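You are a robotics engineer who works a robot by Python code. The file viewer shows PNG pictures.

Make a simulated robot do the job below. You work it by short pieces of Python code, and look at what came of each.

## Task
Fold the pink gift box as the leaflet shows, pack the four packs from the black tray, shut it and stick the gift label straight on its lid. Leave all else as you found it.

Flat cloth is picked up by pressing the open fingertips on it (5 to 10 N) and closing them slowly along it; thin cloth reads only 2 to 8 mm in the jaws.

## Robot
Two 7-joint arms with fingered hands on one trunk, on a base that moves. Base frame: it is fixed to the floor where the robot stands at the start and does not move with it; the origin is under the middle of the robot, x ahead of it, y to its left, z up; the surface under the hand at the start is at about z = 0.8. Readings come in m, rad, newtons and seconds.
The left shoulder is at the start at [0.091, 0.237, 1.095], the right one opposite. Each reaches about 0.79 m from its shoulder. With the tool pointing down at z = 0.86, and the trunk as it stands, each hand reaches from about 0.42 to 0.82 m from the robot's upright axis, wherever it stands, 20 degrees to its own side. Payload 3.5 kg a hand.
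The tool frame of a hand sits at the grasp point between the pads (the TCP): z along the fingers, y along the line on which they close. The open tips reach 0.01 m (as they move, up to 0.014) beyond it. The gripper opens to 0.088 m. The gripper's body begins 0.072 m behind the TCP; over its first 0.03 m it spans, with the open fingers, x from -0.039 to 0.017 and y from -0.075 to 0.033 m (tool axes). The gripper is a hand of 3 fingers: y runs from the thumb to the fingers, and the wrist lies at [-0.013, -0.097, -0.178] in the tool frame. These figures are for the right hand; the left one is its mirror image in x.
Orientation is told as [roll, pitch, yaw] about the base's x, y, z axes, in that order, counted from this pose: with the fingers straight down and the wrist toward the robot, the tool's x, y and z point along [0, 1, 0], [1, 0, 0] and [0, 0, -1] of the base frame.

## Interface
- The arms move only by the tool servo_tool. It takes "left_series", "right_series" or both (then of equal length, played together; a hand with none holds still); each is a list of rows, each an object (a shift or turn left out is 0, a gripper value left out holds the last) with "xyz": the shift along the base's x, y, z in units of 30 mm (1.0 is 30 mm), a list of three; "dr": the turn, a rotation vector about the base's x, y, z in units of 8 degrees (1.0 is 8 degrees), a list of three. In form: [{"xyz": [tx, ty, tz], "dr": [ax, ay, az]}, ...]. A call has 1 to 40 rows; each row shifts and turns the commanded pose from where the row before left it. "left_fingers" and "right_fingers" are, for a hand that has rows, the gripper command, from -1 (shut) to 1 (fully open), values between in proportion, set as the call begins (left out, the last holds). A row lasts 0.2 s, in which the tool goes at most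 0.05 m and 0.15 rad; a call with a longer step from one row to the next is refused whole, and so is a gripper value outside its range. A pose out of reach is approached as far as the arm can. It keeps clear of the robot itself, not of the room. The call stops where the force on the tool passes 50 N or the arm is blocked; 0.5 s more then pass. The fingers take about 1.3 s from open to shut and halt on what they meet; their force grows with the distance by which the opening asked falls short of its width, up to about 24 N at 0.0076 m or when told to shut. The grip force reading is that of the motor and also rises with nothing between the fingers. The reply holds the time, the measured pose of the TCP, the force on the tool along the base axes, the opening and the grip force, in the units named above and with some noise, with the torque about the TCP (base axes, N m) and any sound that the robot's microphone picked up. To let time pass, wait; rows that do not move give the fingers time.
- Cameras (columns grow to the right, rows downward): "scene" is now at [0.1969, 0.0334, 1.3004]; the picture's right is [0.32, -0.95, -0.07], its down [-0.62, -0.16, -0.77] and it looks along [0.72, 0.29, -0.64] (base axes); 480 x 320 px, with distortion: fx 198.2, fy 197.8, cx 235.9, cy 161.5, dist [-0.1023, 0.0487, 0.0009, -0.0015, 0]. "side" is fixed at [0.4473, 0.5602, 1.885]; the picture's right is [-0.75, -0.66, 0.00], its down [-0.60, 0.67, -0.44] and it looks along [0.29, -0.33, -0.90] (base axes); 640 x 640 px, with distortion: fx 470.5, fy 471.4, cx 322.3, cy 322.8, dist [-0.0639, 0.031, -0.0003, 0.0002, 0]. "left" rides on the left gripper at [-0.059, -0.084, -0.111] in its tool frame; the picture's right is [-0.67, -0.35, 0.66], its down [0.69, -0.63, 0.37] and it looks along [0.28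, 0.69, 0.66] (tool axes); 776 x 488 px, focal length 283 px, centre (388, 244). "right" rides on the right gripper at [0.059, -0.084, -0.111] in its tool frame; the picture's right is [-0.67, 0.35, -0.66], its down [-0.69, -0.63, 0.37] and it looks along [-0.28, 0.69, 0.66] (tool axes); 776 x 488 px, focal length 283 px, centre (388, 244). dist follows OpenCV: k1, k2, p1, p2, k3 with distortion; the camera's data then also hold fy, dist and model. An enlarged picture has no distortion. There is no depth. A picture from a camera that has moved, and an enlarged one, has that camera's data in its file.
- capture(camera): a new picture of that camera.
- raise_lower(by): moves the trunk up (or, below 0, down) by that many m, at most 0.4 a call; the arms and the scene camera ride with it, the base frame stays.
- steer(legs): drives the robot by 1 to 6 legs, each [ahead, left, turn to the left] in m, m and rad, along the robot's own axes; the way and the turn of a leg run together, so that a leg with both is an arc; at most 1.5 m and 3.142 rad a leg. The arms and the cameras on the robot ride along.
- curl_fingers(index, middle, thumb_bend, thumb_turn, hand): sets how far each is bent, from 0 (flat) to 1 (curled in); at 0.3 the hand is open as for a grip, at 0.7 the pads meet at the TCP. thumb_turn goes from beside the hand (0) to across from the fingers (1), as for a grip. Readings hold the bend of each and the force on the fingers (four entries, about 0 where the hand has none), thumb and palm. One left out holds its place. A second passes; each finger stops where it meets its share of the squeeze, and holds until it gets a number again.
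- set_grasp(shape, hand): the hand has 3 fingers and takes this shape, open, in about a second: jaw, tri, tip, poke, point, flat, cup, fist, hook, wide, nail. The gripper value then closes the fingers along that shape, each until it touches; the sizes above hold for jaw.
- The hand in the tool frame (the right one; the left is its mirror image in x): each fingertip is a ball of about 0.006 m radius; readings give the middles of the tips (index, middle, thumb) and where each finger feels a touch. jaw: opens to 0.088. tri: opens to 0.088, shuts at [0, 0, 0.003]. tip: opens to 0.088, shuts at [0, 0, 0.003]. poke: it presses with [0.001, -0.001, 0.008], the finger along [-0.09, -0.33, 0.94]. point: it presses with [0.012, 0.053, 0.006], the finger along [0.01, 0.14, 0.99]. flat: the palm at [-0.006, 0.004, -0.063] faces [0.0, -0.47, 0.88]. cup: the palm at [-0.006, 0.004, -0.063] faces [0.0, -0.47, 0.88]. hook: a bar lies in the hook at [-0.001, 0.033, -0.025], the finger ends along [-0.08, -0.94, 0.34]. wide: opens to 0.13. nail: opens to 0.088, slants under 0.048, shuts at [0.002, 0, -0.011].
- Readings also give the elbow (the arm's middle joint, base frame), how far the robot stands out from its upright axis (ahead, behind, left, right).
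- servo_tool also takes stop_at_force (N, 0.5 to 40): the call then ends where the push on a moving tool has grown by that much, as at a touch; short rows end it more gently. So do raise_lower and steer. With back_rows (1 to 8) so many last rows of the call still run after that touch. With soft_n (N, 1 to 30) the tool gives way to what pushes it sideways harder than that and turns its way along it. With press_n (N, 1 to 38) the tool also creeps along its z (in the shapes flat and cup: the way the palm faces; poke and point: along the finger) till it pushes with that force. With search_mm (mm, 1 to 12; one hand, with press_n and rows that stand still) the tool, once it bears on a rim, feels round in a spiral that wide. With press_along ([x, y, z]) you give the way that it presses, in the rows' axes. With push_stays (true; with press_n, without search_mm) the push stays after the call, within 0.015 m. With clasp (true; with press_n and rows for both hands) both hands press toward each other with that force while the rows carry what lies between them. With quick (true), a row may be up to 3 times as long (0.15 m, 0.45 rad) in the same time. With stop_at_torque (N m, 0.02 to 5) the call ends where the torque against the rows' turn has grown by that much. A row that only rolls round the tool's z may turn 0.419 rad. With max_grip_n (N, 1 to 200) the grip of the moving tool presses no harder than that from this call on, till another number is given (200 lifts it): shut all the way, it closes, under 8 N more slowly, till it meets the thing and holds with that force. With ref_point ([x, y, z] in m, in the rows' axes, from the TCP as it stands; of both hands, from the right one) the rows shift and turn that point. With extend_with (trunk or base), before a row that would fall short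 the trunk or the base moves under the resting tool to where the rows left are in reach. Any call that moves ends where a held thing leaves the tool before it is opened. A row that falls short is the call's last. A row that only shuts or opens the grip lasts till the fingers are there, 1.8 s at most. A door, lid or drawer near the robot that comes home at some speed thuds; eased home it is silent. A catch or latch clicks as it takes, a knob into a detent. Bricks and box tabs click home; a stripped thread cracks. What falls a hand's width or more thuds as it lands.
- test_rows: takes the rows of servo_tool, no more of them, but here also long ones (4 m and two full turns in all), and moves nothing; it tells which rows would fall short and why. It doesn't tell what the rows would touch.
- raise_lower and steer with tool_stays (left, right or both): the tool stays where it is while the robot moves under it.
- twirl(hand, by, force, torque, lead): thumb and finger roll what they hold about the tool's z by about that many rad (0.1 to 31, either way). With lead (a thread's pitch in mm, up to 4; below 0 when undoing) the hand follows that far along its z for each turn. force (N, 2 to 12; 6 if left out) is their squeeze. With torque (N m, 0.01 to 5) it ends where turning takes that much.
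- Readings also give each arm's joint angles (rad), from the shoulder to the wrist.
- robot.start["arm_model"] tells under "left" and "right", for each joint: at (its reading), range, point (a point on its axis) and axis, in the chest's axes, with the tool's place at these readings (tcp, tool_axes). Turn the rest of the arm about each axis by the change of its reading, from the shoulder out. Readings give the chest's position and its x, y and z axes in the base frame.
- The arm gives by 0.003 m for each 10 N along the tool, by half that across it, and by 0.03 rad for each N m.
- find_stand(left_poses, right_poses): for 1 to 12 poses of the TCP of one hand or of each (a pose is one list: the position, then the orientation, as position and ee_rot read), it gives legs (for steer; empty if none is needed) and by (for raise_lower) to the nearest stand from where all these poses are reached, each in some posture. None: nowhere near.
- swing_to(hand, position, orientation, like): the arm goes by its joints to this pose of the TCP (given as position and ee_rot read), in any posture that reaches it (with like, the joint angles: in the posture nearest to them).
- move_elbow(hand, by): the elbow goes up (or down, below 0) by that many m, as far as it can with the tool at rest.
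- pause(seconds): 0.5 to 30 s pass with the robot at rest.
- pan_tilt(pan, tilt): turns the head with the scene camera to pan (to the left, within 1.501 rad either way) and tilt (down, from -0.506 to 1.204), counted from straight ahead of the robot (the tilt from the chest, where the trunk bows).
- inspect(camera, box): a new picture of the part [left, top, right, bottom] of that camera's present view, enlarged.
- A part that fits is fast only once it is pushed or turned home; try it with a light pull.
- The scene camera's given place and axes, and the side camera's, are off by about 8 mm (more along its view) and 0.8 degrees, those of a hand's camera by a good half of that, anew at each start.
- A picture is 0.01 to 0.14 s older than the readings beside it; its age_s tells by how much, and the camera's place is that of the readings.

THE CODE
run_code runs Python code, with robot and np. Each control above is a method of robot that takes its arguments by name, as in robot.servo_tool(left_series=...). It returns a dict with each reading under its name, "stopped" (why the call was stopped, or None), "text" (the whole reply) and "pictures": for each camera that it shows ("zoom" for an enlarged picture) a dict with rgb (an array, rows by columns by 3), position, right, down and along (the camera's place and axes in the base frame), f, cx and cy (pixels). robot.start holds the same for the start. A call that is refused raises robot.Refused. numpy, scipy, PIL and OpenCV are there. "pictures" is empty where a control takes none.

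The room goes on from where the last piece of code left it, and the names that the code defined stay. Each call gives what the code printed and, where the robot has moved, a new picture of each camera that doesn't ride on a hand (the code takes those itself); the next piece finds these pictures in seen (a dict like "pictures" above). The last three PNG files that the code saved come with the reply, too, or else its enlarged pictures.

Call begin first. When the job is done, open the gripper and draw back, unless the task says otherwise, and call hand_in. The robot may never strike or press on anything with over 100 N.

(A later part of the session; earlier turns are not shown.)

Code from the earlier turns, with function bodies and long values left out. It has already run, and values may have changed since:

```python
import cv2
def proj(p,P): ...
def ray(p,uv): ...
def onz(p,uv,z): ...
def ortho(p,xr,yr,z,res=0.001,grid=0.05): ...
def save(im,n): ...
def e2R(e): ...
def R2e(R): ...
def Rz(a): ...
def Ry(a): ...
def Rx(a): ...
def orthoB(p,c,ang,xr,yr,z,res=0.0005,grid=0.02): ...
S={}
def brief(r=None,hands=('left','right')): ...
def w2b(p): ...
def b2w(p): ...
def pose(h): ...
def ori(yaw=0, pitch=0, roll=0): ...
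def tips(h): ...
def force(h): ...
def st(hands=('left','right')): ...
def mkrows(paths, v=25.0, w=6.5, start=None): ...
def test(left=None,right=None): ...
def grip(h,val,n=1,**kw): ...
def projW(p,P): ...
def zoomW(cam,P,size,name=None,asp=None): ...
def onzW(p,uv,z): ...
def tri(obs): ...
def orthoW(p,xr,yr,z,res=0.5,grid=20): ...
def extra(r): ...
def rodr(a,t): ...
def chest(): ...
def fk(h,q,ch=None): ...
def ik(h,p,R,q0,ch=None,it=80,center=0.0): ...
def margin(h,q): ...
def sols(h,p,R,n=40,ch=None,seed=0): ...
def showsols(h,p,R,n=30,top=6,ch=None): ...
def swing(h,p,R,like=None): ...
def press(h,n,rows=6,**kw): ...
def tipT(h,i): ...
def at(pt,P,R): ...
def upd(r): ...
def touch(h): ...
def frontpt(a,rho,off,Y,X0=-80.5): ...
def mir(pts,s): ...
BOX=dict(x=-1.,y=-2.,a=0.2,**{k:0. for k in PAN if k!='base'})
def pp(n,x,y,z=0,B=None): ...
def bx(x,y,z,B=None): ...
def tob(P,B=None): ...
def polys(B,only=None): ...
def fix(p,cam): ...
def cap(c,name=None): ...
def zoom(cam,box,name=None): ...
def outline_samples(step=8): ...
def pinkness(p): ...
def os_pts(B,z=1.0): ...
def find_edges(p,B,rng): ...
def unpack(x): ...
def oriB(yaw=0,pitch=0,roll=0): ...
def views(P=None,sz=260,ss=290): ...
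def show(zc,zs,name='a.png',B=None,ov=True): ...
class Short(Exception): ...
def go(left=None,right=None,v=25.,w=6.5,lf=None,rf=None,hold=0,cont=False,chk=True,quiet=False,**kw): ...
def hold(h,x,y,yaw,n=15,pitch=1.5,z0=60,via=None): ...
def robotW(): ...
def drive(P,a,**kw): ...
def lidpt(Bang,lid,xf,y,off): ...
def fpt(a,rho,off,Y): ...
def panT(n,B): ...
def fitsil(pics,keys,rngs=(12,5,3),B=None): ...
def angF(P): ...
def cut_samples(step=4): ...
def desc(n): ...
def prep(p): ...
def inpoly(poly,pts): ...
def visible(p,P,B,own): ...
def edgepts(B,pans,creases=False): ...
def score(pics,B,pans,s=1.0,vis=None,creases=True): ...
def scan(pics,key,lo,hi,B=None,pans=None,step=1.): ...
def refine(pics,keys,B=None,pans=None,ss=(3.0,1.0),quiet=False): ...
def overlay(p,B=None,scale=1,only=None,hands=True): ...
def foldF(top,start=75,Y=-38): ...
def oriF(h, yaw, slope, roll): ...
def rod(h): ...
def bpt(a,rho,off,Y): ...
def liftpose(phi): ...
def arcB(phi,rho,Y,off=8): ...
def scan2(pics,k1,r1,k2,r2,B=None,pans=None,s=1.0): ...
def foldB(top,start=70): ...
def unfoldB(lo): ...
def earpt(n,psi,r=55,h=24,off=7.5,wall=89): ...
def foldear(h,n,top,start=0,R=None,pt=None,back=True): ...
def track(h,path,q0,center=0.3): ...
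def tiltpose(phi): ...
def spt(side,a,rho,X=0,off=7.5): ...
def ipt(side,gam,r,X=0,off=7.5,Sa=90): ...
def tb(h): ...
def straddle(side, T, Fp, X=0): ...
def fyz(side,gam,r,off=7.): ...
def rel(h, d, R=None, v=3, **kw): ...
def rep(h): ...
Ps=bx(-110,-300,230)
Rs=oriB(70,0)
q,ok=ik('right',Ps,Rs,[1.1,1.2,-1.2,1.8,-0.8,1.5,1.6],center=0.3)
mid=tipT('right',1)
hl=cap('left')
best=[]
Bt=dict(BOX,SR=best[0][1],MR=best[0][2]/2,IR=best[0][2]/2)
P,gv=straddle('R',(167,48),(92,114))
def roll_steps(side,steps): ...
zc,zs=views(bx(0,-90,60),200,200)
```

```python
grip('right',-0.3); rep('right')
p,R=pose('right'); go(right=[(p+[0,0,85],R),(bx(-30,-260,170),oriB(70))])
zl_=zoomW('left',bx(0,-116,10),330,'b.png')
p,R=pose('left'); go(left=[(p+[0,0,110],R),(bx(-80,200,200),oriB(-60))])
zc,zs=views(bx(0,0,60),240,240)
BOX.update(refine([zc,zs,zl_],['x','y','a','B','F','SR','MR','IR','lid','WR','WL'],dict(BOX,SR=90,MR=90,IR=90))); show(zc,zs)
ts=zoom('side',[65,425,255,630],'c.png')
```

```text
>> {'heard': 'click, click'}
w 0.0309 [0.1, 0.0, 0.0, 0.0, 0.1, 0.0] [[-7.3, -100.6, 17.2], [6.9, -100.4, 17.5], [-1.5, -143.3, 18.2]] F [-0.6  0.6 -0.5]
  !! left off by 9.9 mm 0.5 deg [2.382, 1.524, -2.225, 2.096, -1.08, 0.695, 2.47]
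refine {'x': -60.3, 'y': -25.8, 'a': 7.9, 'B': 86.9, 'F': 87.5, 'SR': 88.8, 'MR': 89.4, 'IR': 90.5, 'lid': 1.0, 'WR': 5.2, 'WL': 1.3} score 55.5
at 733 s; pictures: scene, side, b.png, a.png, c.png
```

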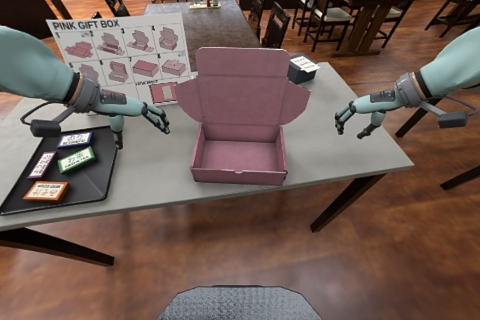

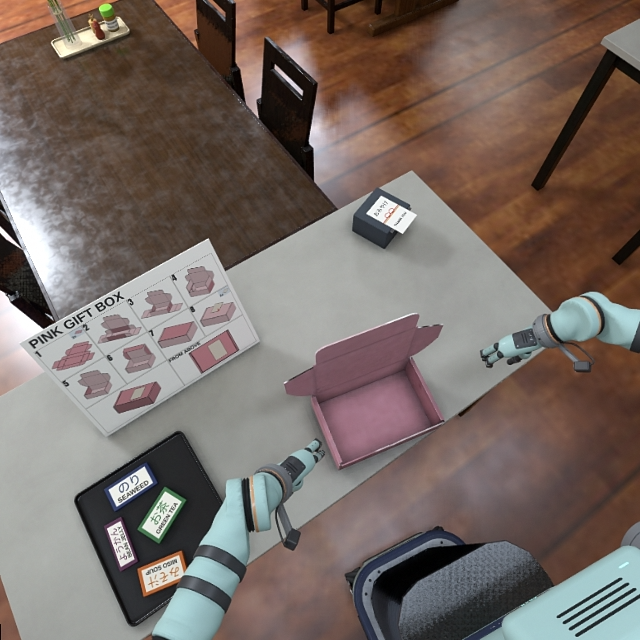

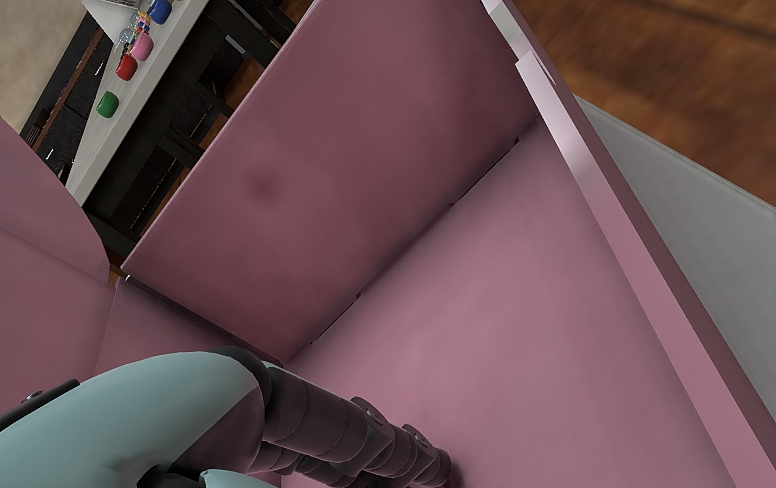

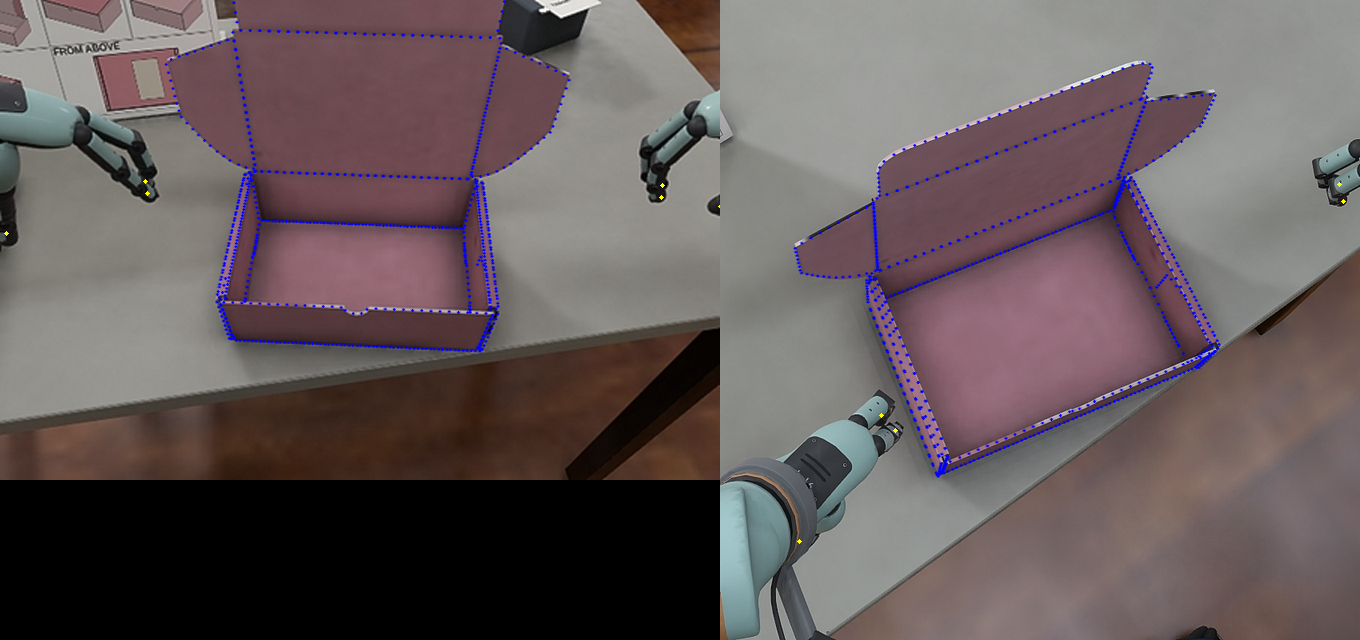

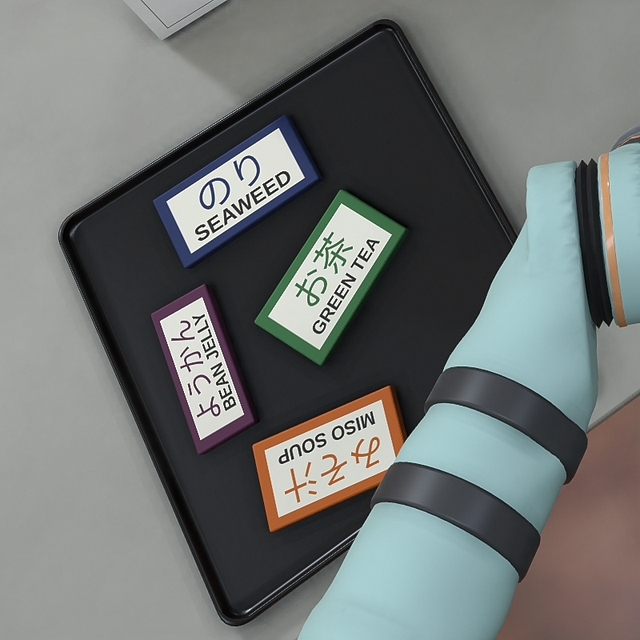

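```python
go(left=(bx(-150,150,260),oriB(-50)))
ts=zoom('side',[65,425,255,630],'a.png')
upd(robot.pan_tilt(pan=0.75,tilt=0.65))
tc=zoomW('scene',[-110,540,20],170); save(cv2.resize(tc['rgb'],None,fx=2,fy=2,interpolation=cv2.INTER_CUBIC),'b.png')
```

```text
at 736 s; pictures: scene, side, a.png, b.png
```

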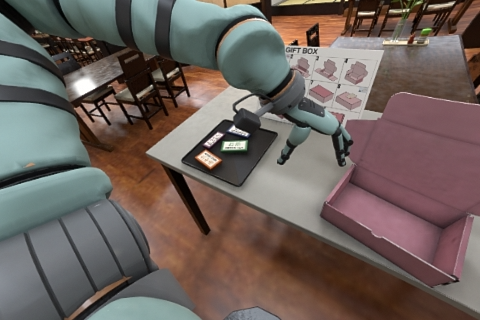

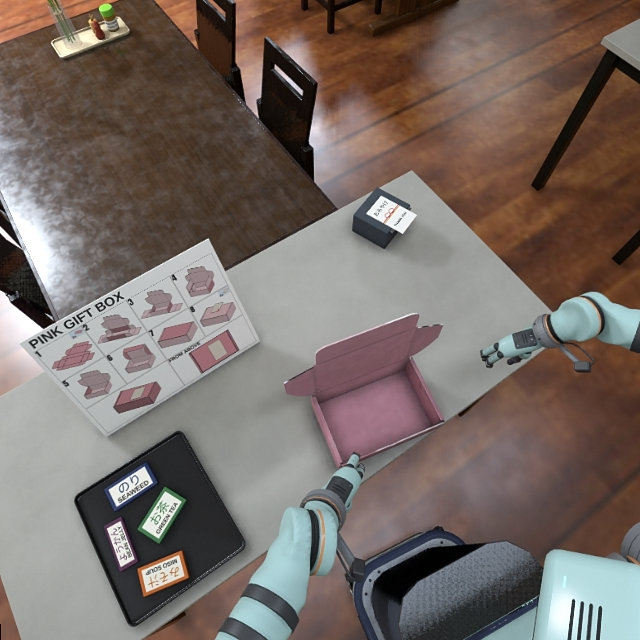

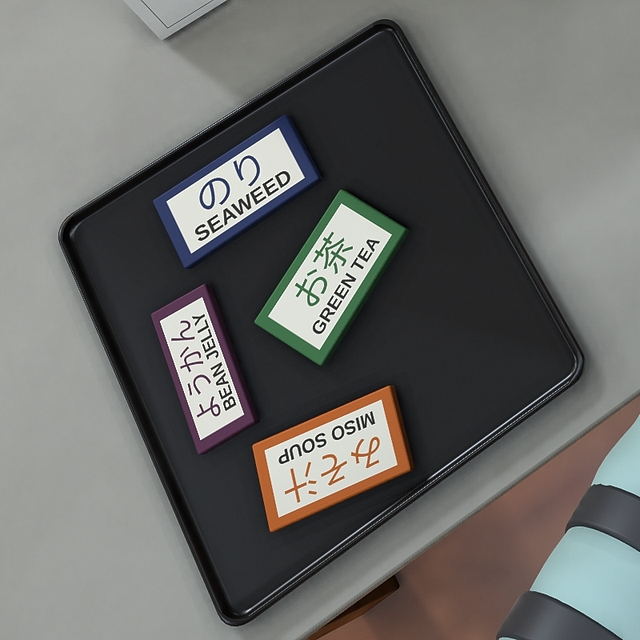

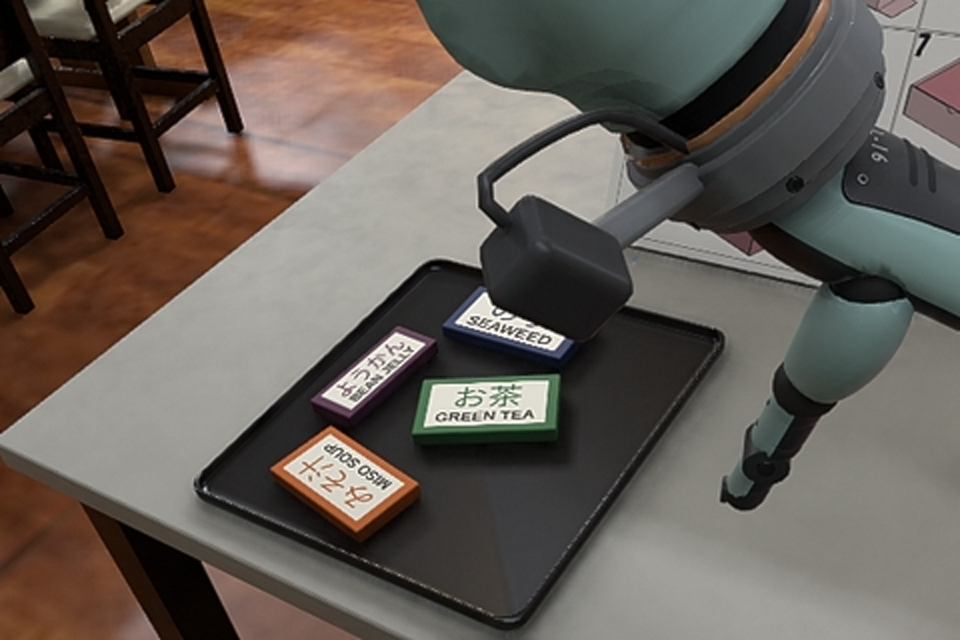

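```python
h2=lambda uv:(np.array(uv)+0.5)/2-0.5
obs={'tea':[((342,190),(561,374)),((405,228),(557,429)),((318,361),(412,433)),((255,322),(424,378))],
'miso':[((390,385),(420,485)),((410,468),(356,533)),((270,530),(271,470)),((252,445),(330,426))],
'jelly':[((205,284),(437,340)),((253,421),(349,418)),((198,452),(311,402)),((151,315),(399,326))],
'nori':[((286,115),None),((318,176),(564,360)),((186,266),(443,325)),((153,201),None)]}
PK={}
for n,o in obs.items():
    zs_=[]
    for a,b in o:
        if b: P,e=tri([(ts,a),(tc,h2(b))]); zs_.append(P[2]); print(n,P.round(1),e)
    z=np.mean(zs_); C=np.array([onzW(ts,a,z) for a,b in o]); c=C.mean(0)
    e1=(C[1]-C[0]+C[2]-C[3])/2; e2=(C[2]-C[1]+C[3]-C[0])/2
    if np.linalg.norm(e1)>np.linalg.norm(e2): e1,e2=e2,e1
    PK[n]=dict(c=c,w=np.linalg.norm(e1),l=np.linalg.norm(e2),ang=np.degrees(np.arctan2(e2[1],e2[0]))-90)
    print('   ',n,c.round(1),'box',tob(c).round(0),{k:round(PK[n][k],1) for k in ('w','l','ang')})
print(onzW(tc,h2((557,443)),3),onzW(tc,h2((412,446)),3))
print([onzW(ts,u,14).round() for u in ((388,20),(585,372),(228,626),(58,228))])
```

```text
tea [-104.7  456.4   23.7] [0.4 0.4]
tea [-140.5  416.9   20.5] [0.2 0.2]
tea [-212.   484.9   19.3] [1. 1.]
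tea [-176.8  522.    25.1] [0.1 0.1]
    tea [-158.4  470.1   22.2] box [-29. 505.  22.] {'w': np.float64(53.5), 'l': np.float64(97.3), 'ang': np.float64(46.9)}
miso [-237.6  438.5   20.4] [0. 0.]
miso [-290.6  431.6   20.1] [0.7 0.7]
miso [-303.4  523.5   19.6] [0.2 0.2]
miso [-251.5  530.6   21.6] [0.2 0.2]
    miso [-270.5  481.    20.4] box [-139.  531.   20.] {'w': np.float64(52.7), 'l': np.float64(93.1), 'ang': np.float64(8.3)}
jelly [-143.8  554.4   23. ] [0.3 0.3]
jelly [-237.1  529.2   20.8] [0. 0.]
jelly [-247.   566.5   19. ] [0.4 0.4]
jelly [-154.4  591.3   22.4] [0.7 0.7]
    jelly [-195.6  560.4   21.3] box [-54. 599.  21.] {'w': np.float64(38.1), 'l': np.float64(96.3), 'ang': np.float64(-254.1)}
nori [-89.3 473.5  17.6] [1. 1.]
nori [-129.1  567.    22.2] [0.1 0.1]
    nori [-85.2 530.4  19.9] box [ 51. 554.  20.] {'w': np.float64(52.6), 'l': np.float64(102.5), 'ang': np.float64(21.5)}
[-138.296  421.807    3.   ] [-212.575  491.249    3.   ]
[array([ 11., 414.,  14.]), array([-261.,  311.,   14.]), array([-350.,  555.,   14.]), array([-80., 656.,  14.])]
at 736 s; pictures: none, as the robot has not moved
```

```python
PK['jelly']['ang']=-74.1
go(left=(bx(-120,300,250),oriB(-35)),right=(bx(-120,-300,200),oriB(55)))
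drive(bx(-520,110,0),BOX['a'])
Ps=bx(-60,430,220); Rs=oriB(-20)
go(left=(Ps,Rs))
q,ok=ik('left',Ps,Rs,[1.2,1.0,-0.7,1.8,1.5,-1.7,1.2],center=0.3); print(S['left_joint angles'],q,ok,fk('left',q)[2][3])
swing('left',Ps,Rs,q); print(S['left_joint angles'])
for n,Y in (('nori',-42),('miso',-42),('tea',42),('jelly',42)):
    c=PK[n]['c']; R=ori(PK[n]['ang'])
    r=test(left=[([c[0],c[1],120],R),([c[0],c[1],18],R),([c[0],c[1],140],R),(bx(0,250,160),oriB(-60)),(bx(6,Y,150),oriB(-90)),(bx(6,Y,18),oriB(-90))])
```

```text
Traceback (most recent call last):
  File "code97", line 3, in <module>
    go(left=(bx(-120,300,250),oriB(-35)),right=(bx(-120,-300,200),oriB(55)))
    ~~^^^^^^^^^^^^^^^^^^^^^^^^^^^^^^^^^^^^^^^^^^^^^^^^^^^^^^^^^^^^^^^^^^^^^^
  File "code29", line 11, in go
    if 'fall short' in t: raise Short(t.split('fingertips')[0])
                          ^^^^^^^^^^^^^^^^^^^^^^^^^^^^^^^^^^^^^
Short: left hand would fall short: row 1 (row 1: joint 1, 3, 7 at its end (1 is at the shoulder); short by 0.05 m and 0.105 rad; another posture of the arm reaches the last pose; with extend_with the robot looks for a place from which the rows are in reach)
left
at 736 s; pictures: scene, side
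```

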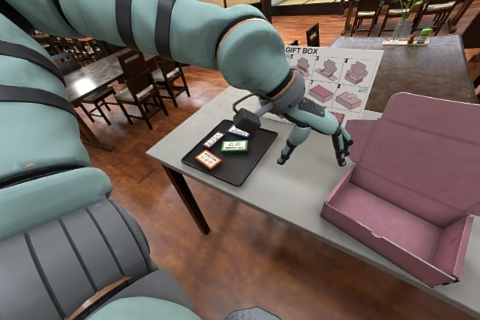

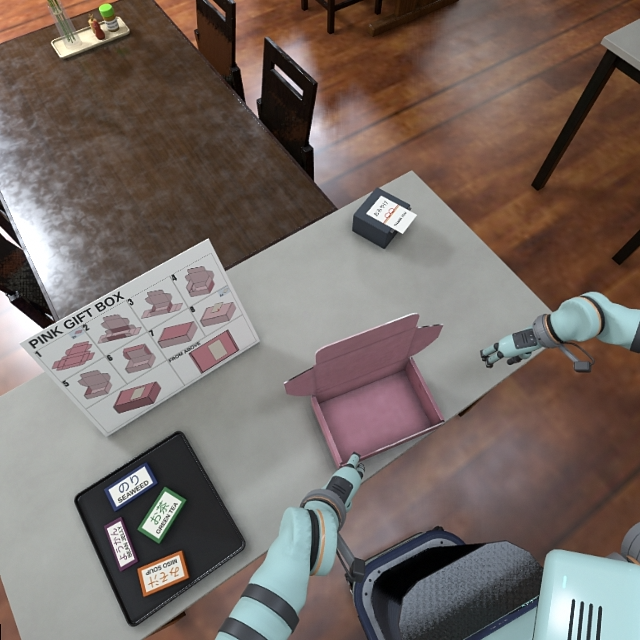

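```python
print(S['left_joint angles'])
go(left=(bx(-130,330,240),oriB(-60)),right=(bx(-120,-300,200),oriB(65)))
Ps=bx(-90,370,230); Rs=oriB(-25)
q,ok=ik('left',Ps,Rs,[1.2,1.0,-0.7,1.8,1.5,-1.7,1.2],center=0.3); print(S['left_joint angles'],q,ok,fk('left',q)[2][3])
swing('left',Ps,Rs,q); print(S['left_joint angles'])
drive(bx(-520,100,0),BOX['a'])
for n,Y in (('nori',-42),('miso',-42),('tea',42),('jelly',42)):
    c=PK[n]['c']; R=ori(PK[n]['ang'])
    r=test(left=[([c[0],c[1],120],R),([c[0],c[1],18],R),([c[0],c[1],140],R),(bx(-20,250,160),oriB(-60)),(bx(6,Y,150),oriB(-90)),(bx(6,Y,18),oriB(-90))])
```

```text
[2.965, 1.449, -2.543, 2.335, -1.162, 0.648, 3.012]
[2.744, 1.997, -2.356, 2.005, -1.293, 1.339, 2.063] [ 0.28   1.673  0.256  1.951  2.173 -1.402  0.421] True [-558.466  428.583  328.356]
[0.251, 1.677, 0.298, 1.96, 2.183, -1.412, 0.431]
robot (array([-590.931,    1.219]), np.float64(7.9450118805737056)) None
every row is in reach
left fingertips at the last pose, as now bent (base frame): [[0.512, 0.19, 0.817], [0.524, 0.183, 0.816], [0.56, 0.278, 0.818]]
every row is in reach
left fingertips at the last pose, as now bent (base frame): [[0.512, 0.19, 0.817], [0.524, 0.183, 0.816], [0.56, 0.278, 0.818]]
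every row is in reach
left fingertips at the last pose, as now bent (base frame): [[0.549, 0.266, 0.817], [0.561, 0.259, 0.816], [0.597, 0.353, 0.818]]
every row is in reach
left fingertips at the last pose, as now bent (base frame): [[0.549, 0.266, 0.817], [0.561, 0.258, 0.816], [0.597, 0.353, 0.818]]
at 744 s; pictures: scene, side
```

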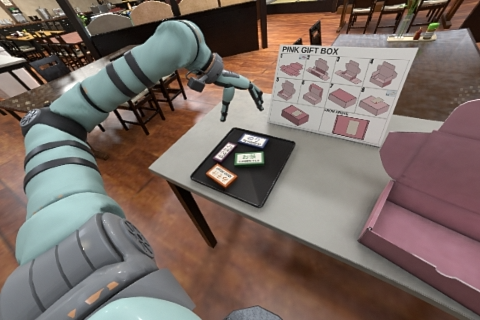

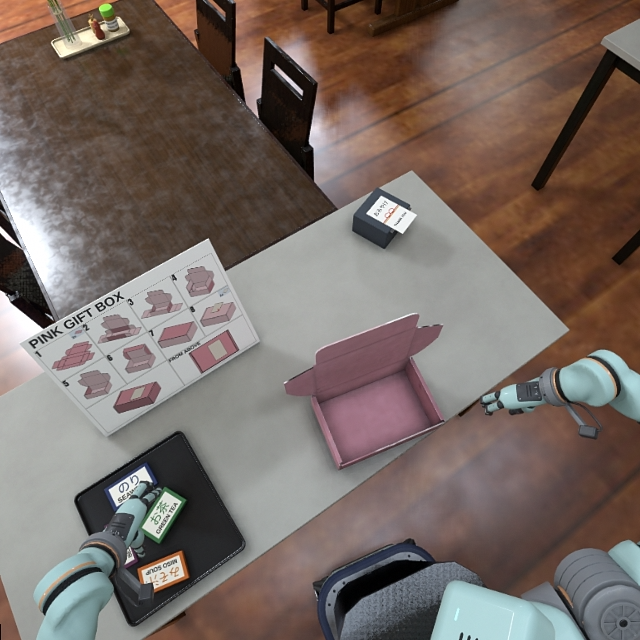

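```python
upd(robot.pan_tilt(pan=0.15,tilt=0.75))
def pkover(p,names,scale=1):
    im=np.ascontiguousarray(p['rgb']).copy()
    for n in names:
        k=PK[n]; C=[k['c']+Rz(k['ang'])@np.array([a*k['w']/2,b*k['l']/2,0]) for a,b in ((1,1),(1,-1),(-1,-1),(-1,1))]
        cv2.polylines(im,[np.round(projW(p,np.array(C))).astype(np.int32)],True,(255,0,0),1)
    return im
n='nori'; c=PK[n]['c']; R=ori(PK[n]['ang'])
go(left=[([c[0],c[1],130],R),([c[0],c[1],70],R)],lf=0.68); st('left')
save(pkover(cap('left'),PK),'a.png')
```

```text
t 747.8 stopped: None
  left jaw p [-86.5 529.2  70.3] rpy [ 0.1  0.1 21.5] F [-0.4  0.1 -0.6] w 0.0744 ff [0.0, 0.1, 0.1, 0.1, 0.1, 0.0]
     tips [[-44.2, 539.8, 66.1], [-49.4, 553.4, 67.7], [-126.8, 513.0, 67.1]]
at 748 s; pictures: scene, side, a.png
```

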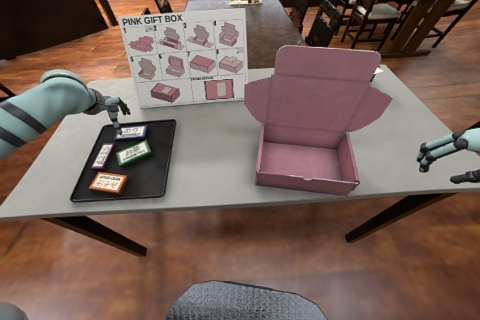

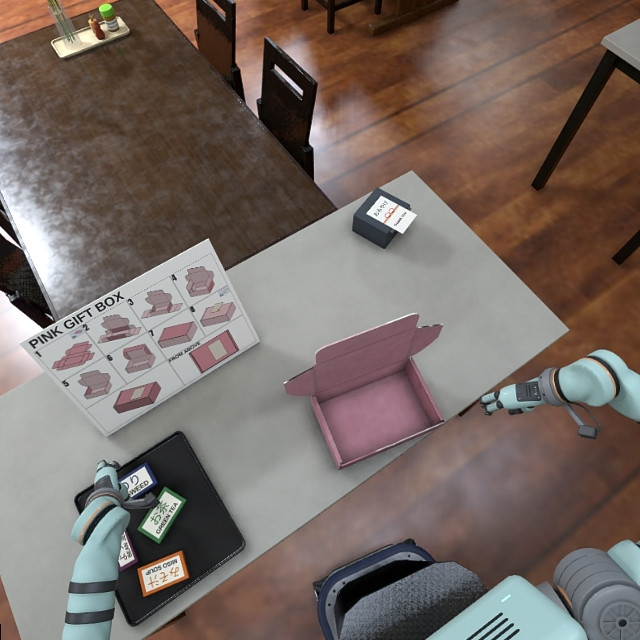

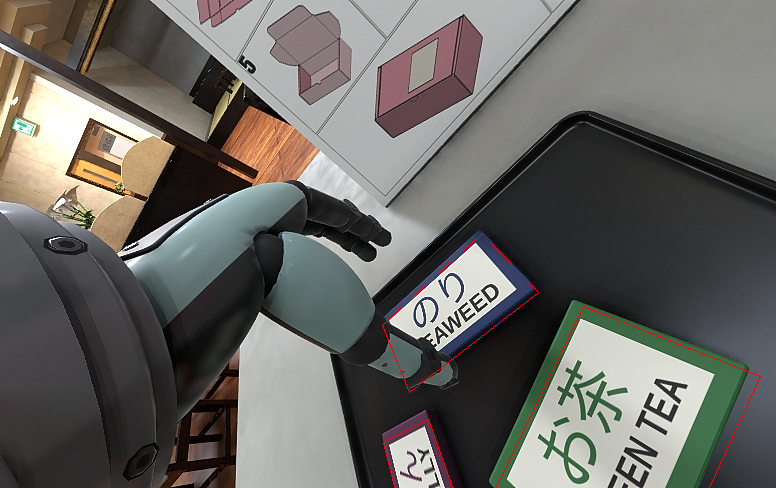

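```python
hl=cap('left')
for nm,a,b in [('nori',(286,115),(483,230)),('nori',(318,176),(534,289)),('tea',(342,190),(574,301)),('tea',(405,228),(749,366)),('jelly',(205,284),(425,411)),('jelly',(151,315),(383,435))]:
    P,e=tri([(ts,a),(hl,b)]); print(nm,P.round(1),e,onzW(ts,a,21).round(1),onzW(hl,b,21).round(1))
```

```text
nori [-43.6 490.2  25.3] [0.3 0.3] [-42.5 491.8  21. ] [-40.9 491.1  21. ]
nori [-90.6 473.3  23.4] [1. 1.] [-90.8 473.1  21. ] [-89.1 474.6  21. ]
tea [-102.5  458.5   20.1] [2. 2.] [-104.5  457.4   21. ] [-100.9  459.2   21. ]
tea [-138.8  417.6   16.6] [1.3 1.3] [-140.8  416.9   21. ] [-137.7  417.9   21. ]
jelly [-141.7  556.6   19.7] [1.9 1.9] [-143.7  555.3   21. ] [-140.   556.8   21. ]
jelly [-152.4  594.6   17. ] [1.9 1.9] [-154.7  592.2   21. ] [-150.6  592.1   21. ]
at 748 s; pictures: none, as the robot has not moved
```

```python
for n in PK: PK[n]['c']=PK[n]['c']+[2.7,1.0,0]
def pick(n,z=17.5):
    k=PK[n]; c=k['c']; R=ori(k['ang']); gv=(k['w']+18)/44-1
    if pose('left')[0][2]>90 or np.linalg.norm(pose('left')[0][:2]-c[:2])>15:
        go(left=[([c[0],c[1],110],R),([c[0],c[1],50],R)],lf=gv)
    go(left=([c[0],c[1],35],R),lf=gv,v=12)
    go(left=([c[0],c[1],z],R),v=4,stop_at_force=4); rep('left')
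    grip('left',-1,max_grip_n=8,n=1); rel('left',[0,0,0],hold=2); rep('left')
    k['gz']=pose('left')[0][2]
    go(left=([c[0],c[1],45],R),v=8); go(left=([c[0],c[1],140],R)); rep('left')
pick('nori'); cap('left','a.png')
```

```text
w 0.0708 [0.1, 0.1, 0.0, 0.0, 0.0, 0.0] [[96.3, 559.5, 15.6], [92.4, 573.5, 14.7], [14.0, 545.2, 14.1]] F [-0.  -0.1 -0.2]
w 0.0524 [5.3, 2.2, 0.0, 0.0, 7.3, 0.1] [[84.6, 557.0, 15.8], [83.1, 570.7, 15.9], [23.5, 547.3, 15.5]] F [-0.4 -0.2  1.4]
STOP: stopped in row 4 (left hand): the held thing left the tool; the commanded pose is now the measured one
Traceback (most recent call last):
  File "code101", line 12, in <module>
    pick('nori'); cap('left','a.png')
    ~~~~^^^^^^^^
  File "code101", line 11, in pick
    go(left=([c[0],c[1],45],R),v=8); go(left=([c[0],c[1],140],R)); rep('left')
                                     ~~^^^^^^^^^^^^^^^^^^^^^^^^^^
  File "code29", line 27, in go
    if 'stop_at_force' not in kw and 'stop_at_torque' not in kw: raise Short(r['stopped'])
                                                                 ^^^^^^^^^^^^^^^^^^^^^^^^^
Short: stopped in row 4 (left hand): the held thing left the tool; the commanded pose is now the measured one
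at 755 s; pictures: scene, side
```

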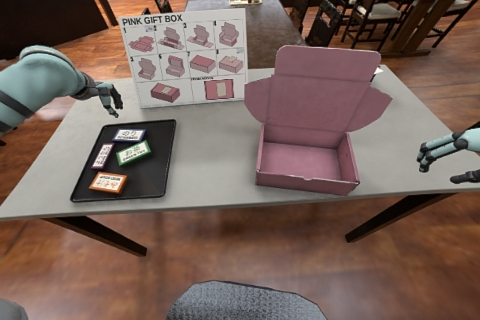

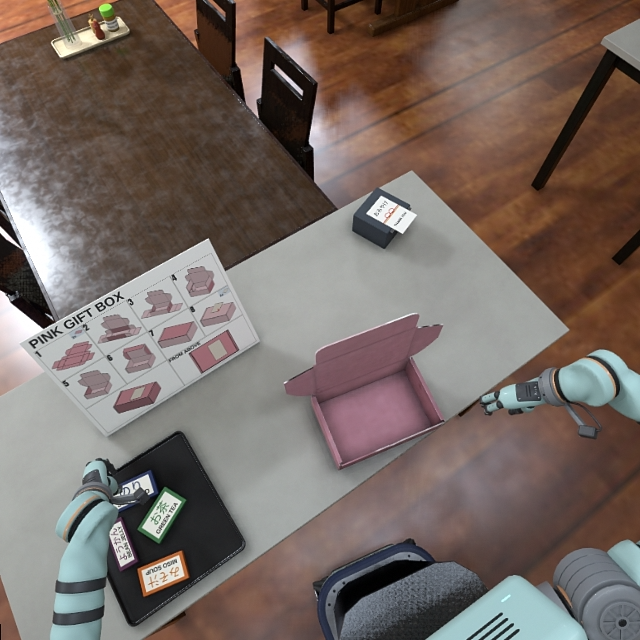

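```python
st('left')
go(left=(bx(-60,400,170),ori(40)),lf=0.6)
ts=zoom('side',[65,425,255,630],'a.png'); hl=cap('left','b.png')
tc=zoomW('scene',[-130,510,20],90); save(cv2.resize(tc['rgb'],None,fx=2,fy=2,interpolation=cv2.INTER_CUBIC),'c.png')
```

```text
t 754.7 stopped: stopped in row 4 (left hand): the held thing left the tool; the commanded pose is now the measured one
  left jaw p [-81.1 531.5 110.9] rpy [-0.3  0.3 21.5] F [ 0.8 -0.3  0.3] w 0.0257 ff [0.0, 0.0, 0.0, 0.0, 0.1, 0.0]
     tips [[-63.0, 532.8, 106.5], [-64.5, 547.7, 106.4], [-99.3, 523.9, 107.6]]
at 758 s; pictures: scene, side, a.png, b.png, c.png
```

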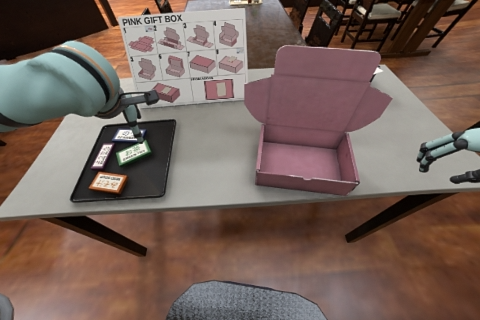

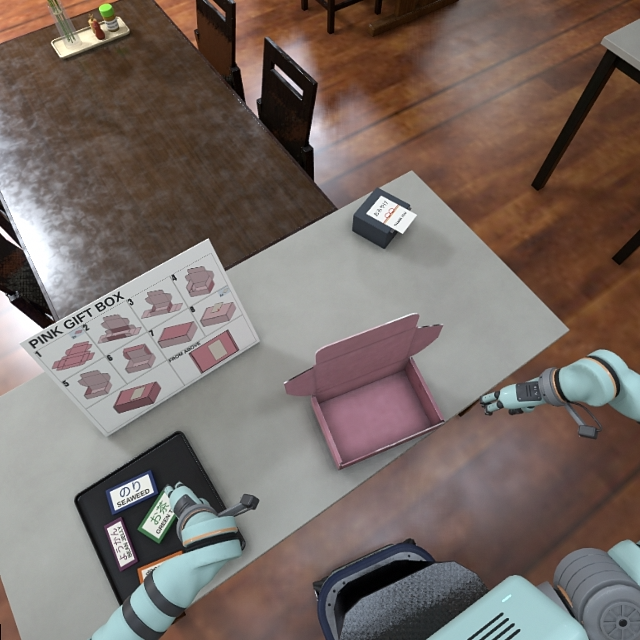

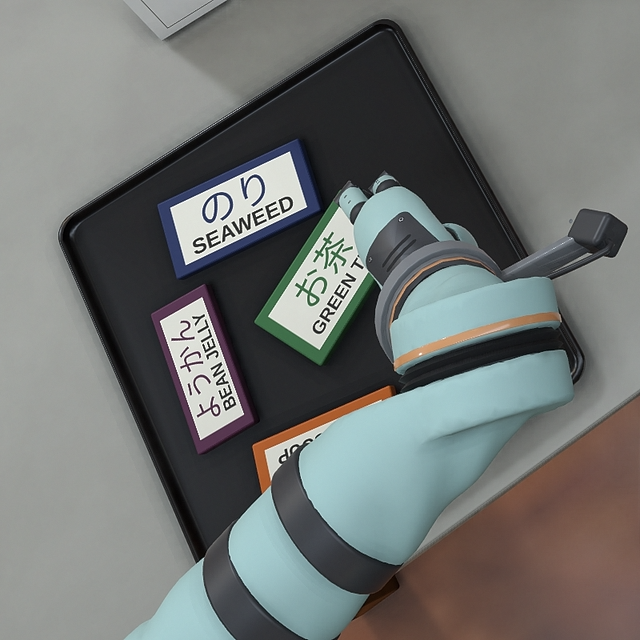

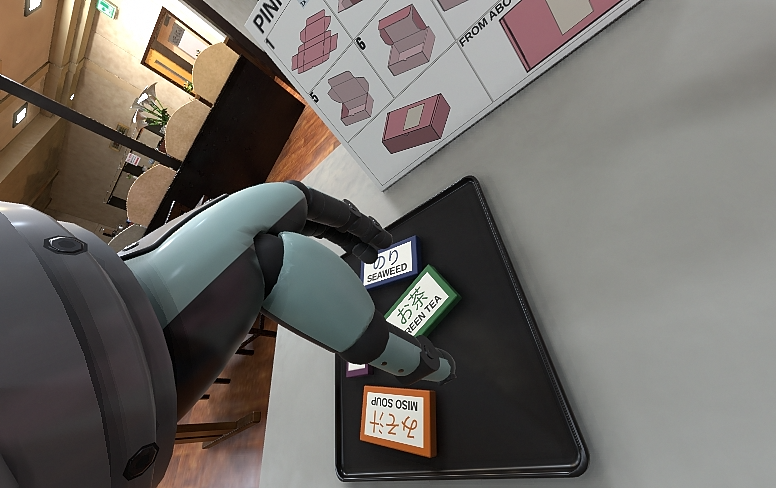

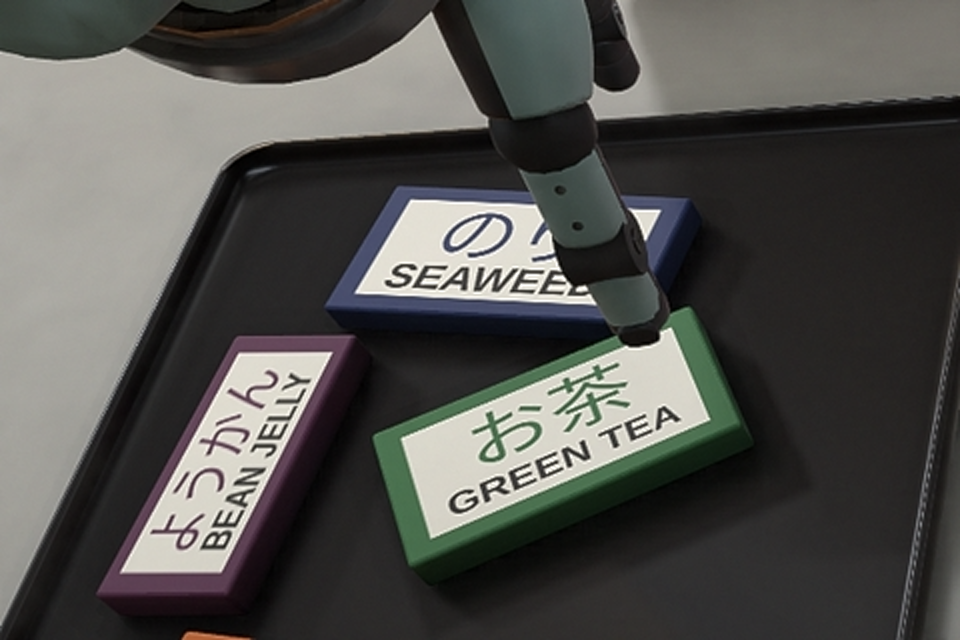

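```python
def setpk(n,uvs,z=20):
    C=np.array([onzW(ts,a,z) for a in uvs]); c=C.mean(0)+[2.7,1,0]
    e1=(C[1]-C[0]+C[2]-C[3])/2; e2=(C[2]-C[1]+C[3]-C[0])/2
    PK[n].update(c=c,ang=np.degrees(np.arctan2(e2[1],e2[0]))-90); print(n,c,PK[n]['ang'],np.linalg.norm(e1),np.linalg.norm(e2))
setpk('nori',[(298,139),(319,208),(178,279),(157,205)])
def pick(n,extra=14):
    k=PK[n]; c=k['c']; R=ori(k['ang']); gv=(k['w']+extra)/44-1
    go(left=[([c[0],c[1],110],R),([c[0],c[1],45],R)],lf=gv)
    go(left=([c[0],c[1],22],R),v=6); rep('left')
    press('left',3,10); rep('left'); z=pose('left')[0][2]; print('floor touch at TCP z',z,tb('left'))
    assert z<17
    rel('left',[0,0,2.5]); rep('left')
    grip('left',-1,max_grip_n=14,n=1); rel('left',[0,0,0],hold=2); rep('left'); print(tb('left'))
    k['gz']=pose('left')[0][2]
    rel('left',[0,0,14],v=3); rep('left')
pick('nori'); cap('left','a.png'); zoomW('scene',PK['nori']['c'],70,'b.png')
```

```text
nori [-95.434 530.739  20.   ] 12.611225609235433 53.29819552090504 102.23479624740501
w 0.0687 [0.0, 0.0, 0.0, 0.0, 0.0, 0.0] [[79.2, 555.1, 18.2], [79.8, 568.7, 19.8], [0.1, 553.3, 20.0]] F [-0.1  0.3  0.6]
w 0.0687 [0.0, 3.6, 0.0, 0.0, 0.2, 0.0] [[81.2, 554.5, 8.6], [81.8, 568.1, 10.2], [2.1, 552.6, 10.2]] F [-0.4  0.   3.4]
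floor touch at TCP z 12.999999999999899 [None, [82.0, 567.0, 4.0], None]
w 0.0677 [0.0, 0.1, 0.0, 0.0, 0.0, 0.0] [[79.9, 554.3, 9.4], [79.2, 567.6, 10.9], [2.6, 553.0, 10.4]] F [-0.6  0.9  0. ]
w 0.0499 [8.1, 5.9, 0.0, 0.0, 13.5, 0.0] [[73.2, 553.9, 10.2], [72.3, 567.8, 11.1], [10.0, 553.4, 11.0]] F [-0.2 -0.5  0.9]
[[71.0, 553.0, 11.0], [69.0, 567.0, 9.0], [14.0, 554.0, 11.0]]
w 0.0499 [8.2, 5.3, 0.0, 0.1, 13.6, 0.0] [[71.9, 554.4, 24.3], [71.0, 568.3, 25.2], [8.7, 553.9, 25.1]] F [ 0.  -0.1 -0.1]
at 768 s; pictures: scene, side, a.png, b.png
```

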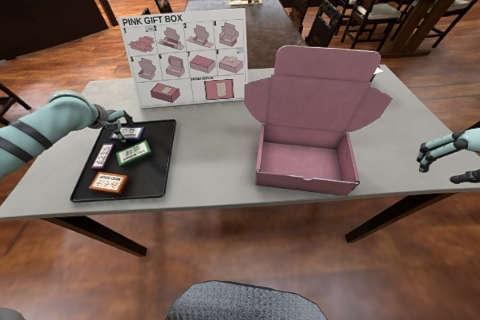

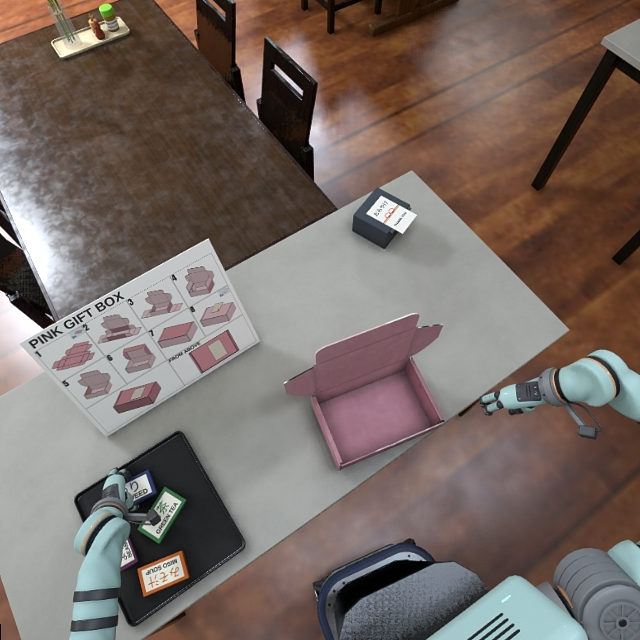

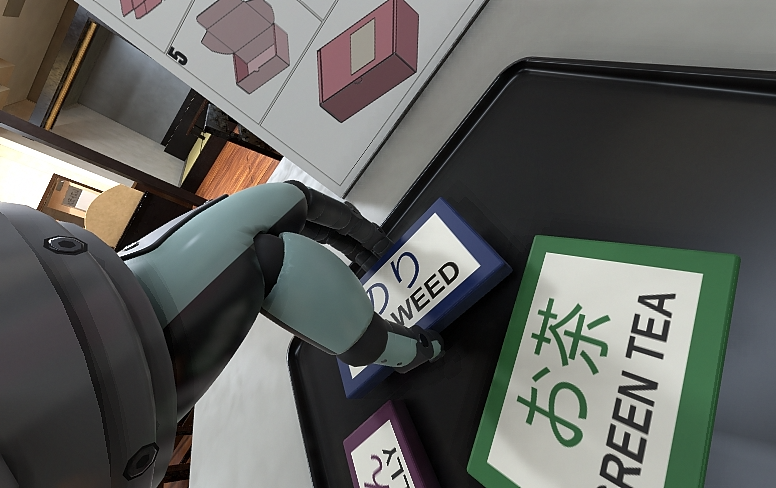

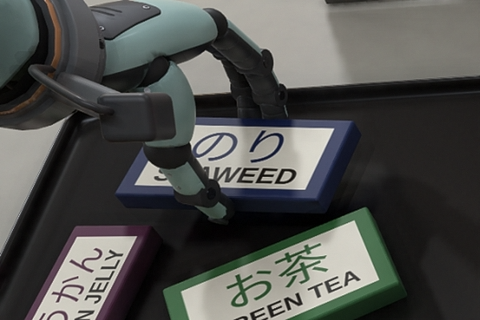

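```python
def place(n,Y,zfloor,X=8,extra=11):
    k=PK[n]; p,R=pose('left'); Rp=oriB(-90)
    go(left=[([p[0],p[1],125],R),(bx(-30,270,135),oriB(-60)),(bx(X-10,Y+30,130),Rp),(bx(X,Y,120),Rp)],v=18,w=5); rep('left')
    zt=zfloor+k['gz']-4
    go(left=(bx(X,Y,zt+10),Rp),v=12); rep('left')
    press('left',2.5,10); rep('left'); print('down at',pose('left')[0][2],'expected',zt)
    assert abs(pose('left')[0][2]-zt)<5
    rel('left',[0,0,1.5],hold=0)
    grip('left',(k['w']+extra)/44-1); rel('left',[0,0,0],hold=2); rep('left')
    go(left=(bx(X,Y,zt+25),Rp),v=6)
    go(left=[(bx(X,Y,120),Rp),(bx(-30,230,150),oriB(-60))])
place('nori',-42,2.8)
zc,zs=views(bx(0,0,40),200,200); BOX.update(refine([zc,zs],['x','y','a'])); show(zc,zs,ov=False)
```

```text
w 0.0501 [7.9, 5.3, 0.0, 0.0, 13.4, 0.0] [[2.6, -72.4, 115.6], [16.3, -72.6, 117.0], [7.6, -9.3, 116.9]] F [-0.3 -0.  -0.7]
w 0.0497 [8.3, 5.2, 0.0, 0.0, 13.4, 0.0] [[4.9, -75.0, 18.7], [18.8, -74.8, 18.7], [9.3, -11.8, 20.4]] F [ 0.5 -0.1 -0.2]
w 0.0488 [8.3, 5.2, 0.0, 0.1, 13.5, 0.0] [[4.4, -75.3, 9.4], [18.3, -75.2, 9.4], [8.7, -12.2, 11.1]] F [-0.2 -0.3 -0.2]
down at 13.399999999999967 expected 12.299999999999955
w 0.0643 [0.0, 0.1, 0.0, 0.1, 0.1, 0.0] [[5.2, -79.4, 11.7], [19.3, -81.8, 11.8], [10.2, -4.5, 11.8]] F [0.5 0.  0.1]
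refine {'x': -60.9, 'y': -25.8, 'a': 8.0} score 49.2
at 790 s; pictures: scene, side, a.png
```

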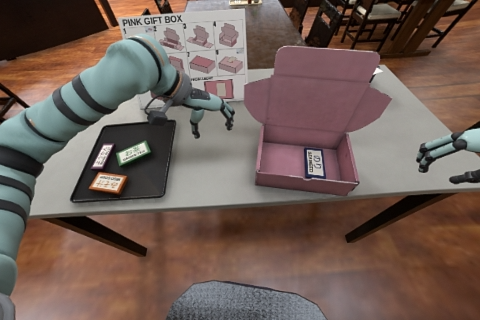

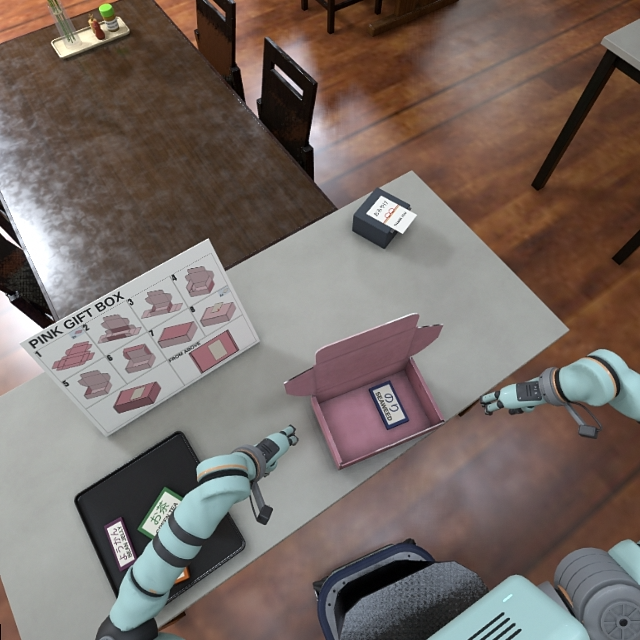

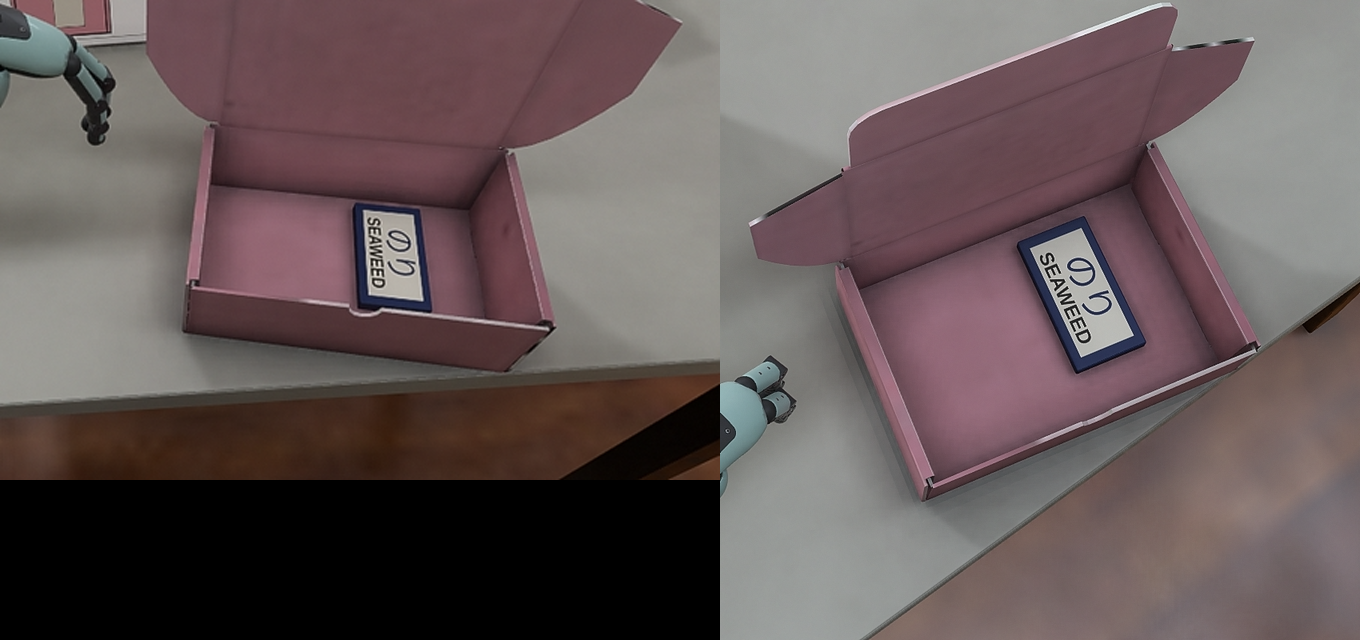

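```python
pick('miso'); cap('left','b.png')
place('miso',-42,2.8+16)
zc,zs=views(bx(0,0,40),200,200); show(zc,zs,ov=False)
```

```text
w 0.067 [0.0, 0.0, 0.1, 0.0, 0.0, 0.0] [[-93.2, 528.1, 19.3], [-93.1, 543.4, 19.0], [-171.9, 532.7, 20.1]] F [-0.3  0.4 -0.4]
w 0.0668 [0.1, 2.7, 0.1, 0.0, 0.0, 0.1] [[-94.9, 526.8, 11.1], [-94.4, 540.6, 10.6], [-173.6, 531.3, 11.7]] F [-0.3  1.7  2.6]
floor touch at TCP z 14.1 [None, [-94.0, 540.0, 4.0], None]
w 0.0671 [0.1, 0.0, 0.1, 0.1, 0.0, 0.1] [[-94.2, 527.1, 11.9], [-93.3, 541.1, 12.0], [-172.9, 531.6, 12.9]] F [-0.1 -0.7  0.8]
w 0.0492 [8.3, 5.0, 0.1, 0.0, 13.4, 0.1] [[-101.9, 524.6, 13.3], [-102.1, 540.0, 13.6], [-164.0, 530.4, 13.1]] F [-0.5  0.2  1.6]
[[-105.0, 526.0, 13.0], [-105.0, 540.0, 12.0], [-160.0, 530.0, 13.0]]
w 0.0492 [8.3, 5.1, 0.0, 0.1, 13.4, 0.0] [[-100.6, 524.9, 26.1], [-100.8, 541.0, 23.7], [-162.8, 530.6, 25.9]] F [-0.6  0.1 -0.5]
w 0.0477 [8.4, 5.6, 0.1, 0.1, 14.1, 0.1] [[3.9, -72.4, 118.8], [19.9, -72.9, 118.0], [8.7, -10.5, 119.2]] F [-1.2  0.6  0.3]
w 0.0477 [8.4, 5.7, 0.1, 0.0, 14.1, 0.0] [[1.1, -71.3, 36.7], [17.1, -71.8, 35.7], [6.0, -9.4, 37.0]] F [-0.  -0.2  0.2]
w 0.0477 [8.3, 5.7, 0.0, 0.0, 14.1, 0.0] [[1.1, -71.8, 28.1], [17.1, -72.2, 27.1], [6.0, -9.9, 28.4]] F [ 0.5  0.1 -0.2]
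down at 30.29999999999999 expected 30.599999999999923
w 0.0649 [0.0, 0.1, 0.0, 0.0, 0.1, 0.0] [[1.4, -77.4, 30.3], [16.5, -79.7, 30.1], [5.8, -1.1, 29.4]] F [ 0.1 -0.4 -0.6]
at 823 s; pictures: scene, side, b.png, a.png
```

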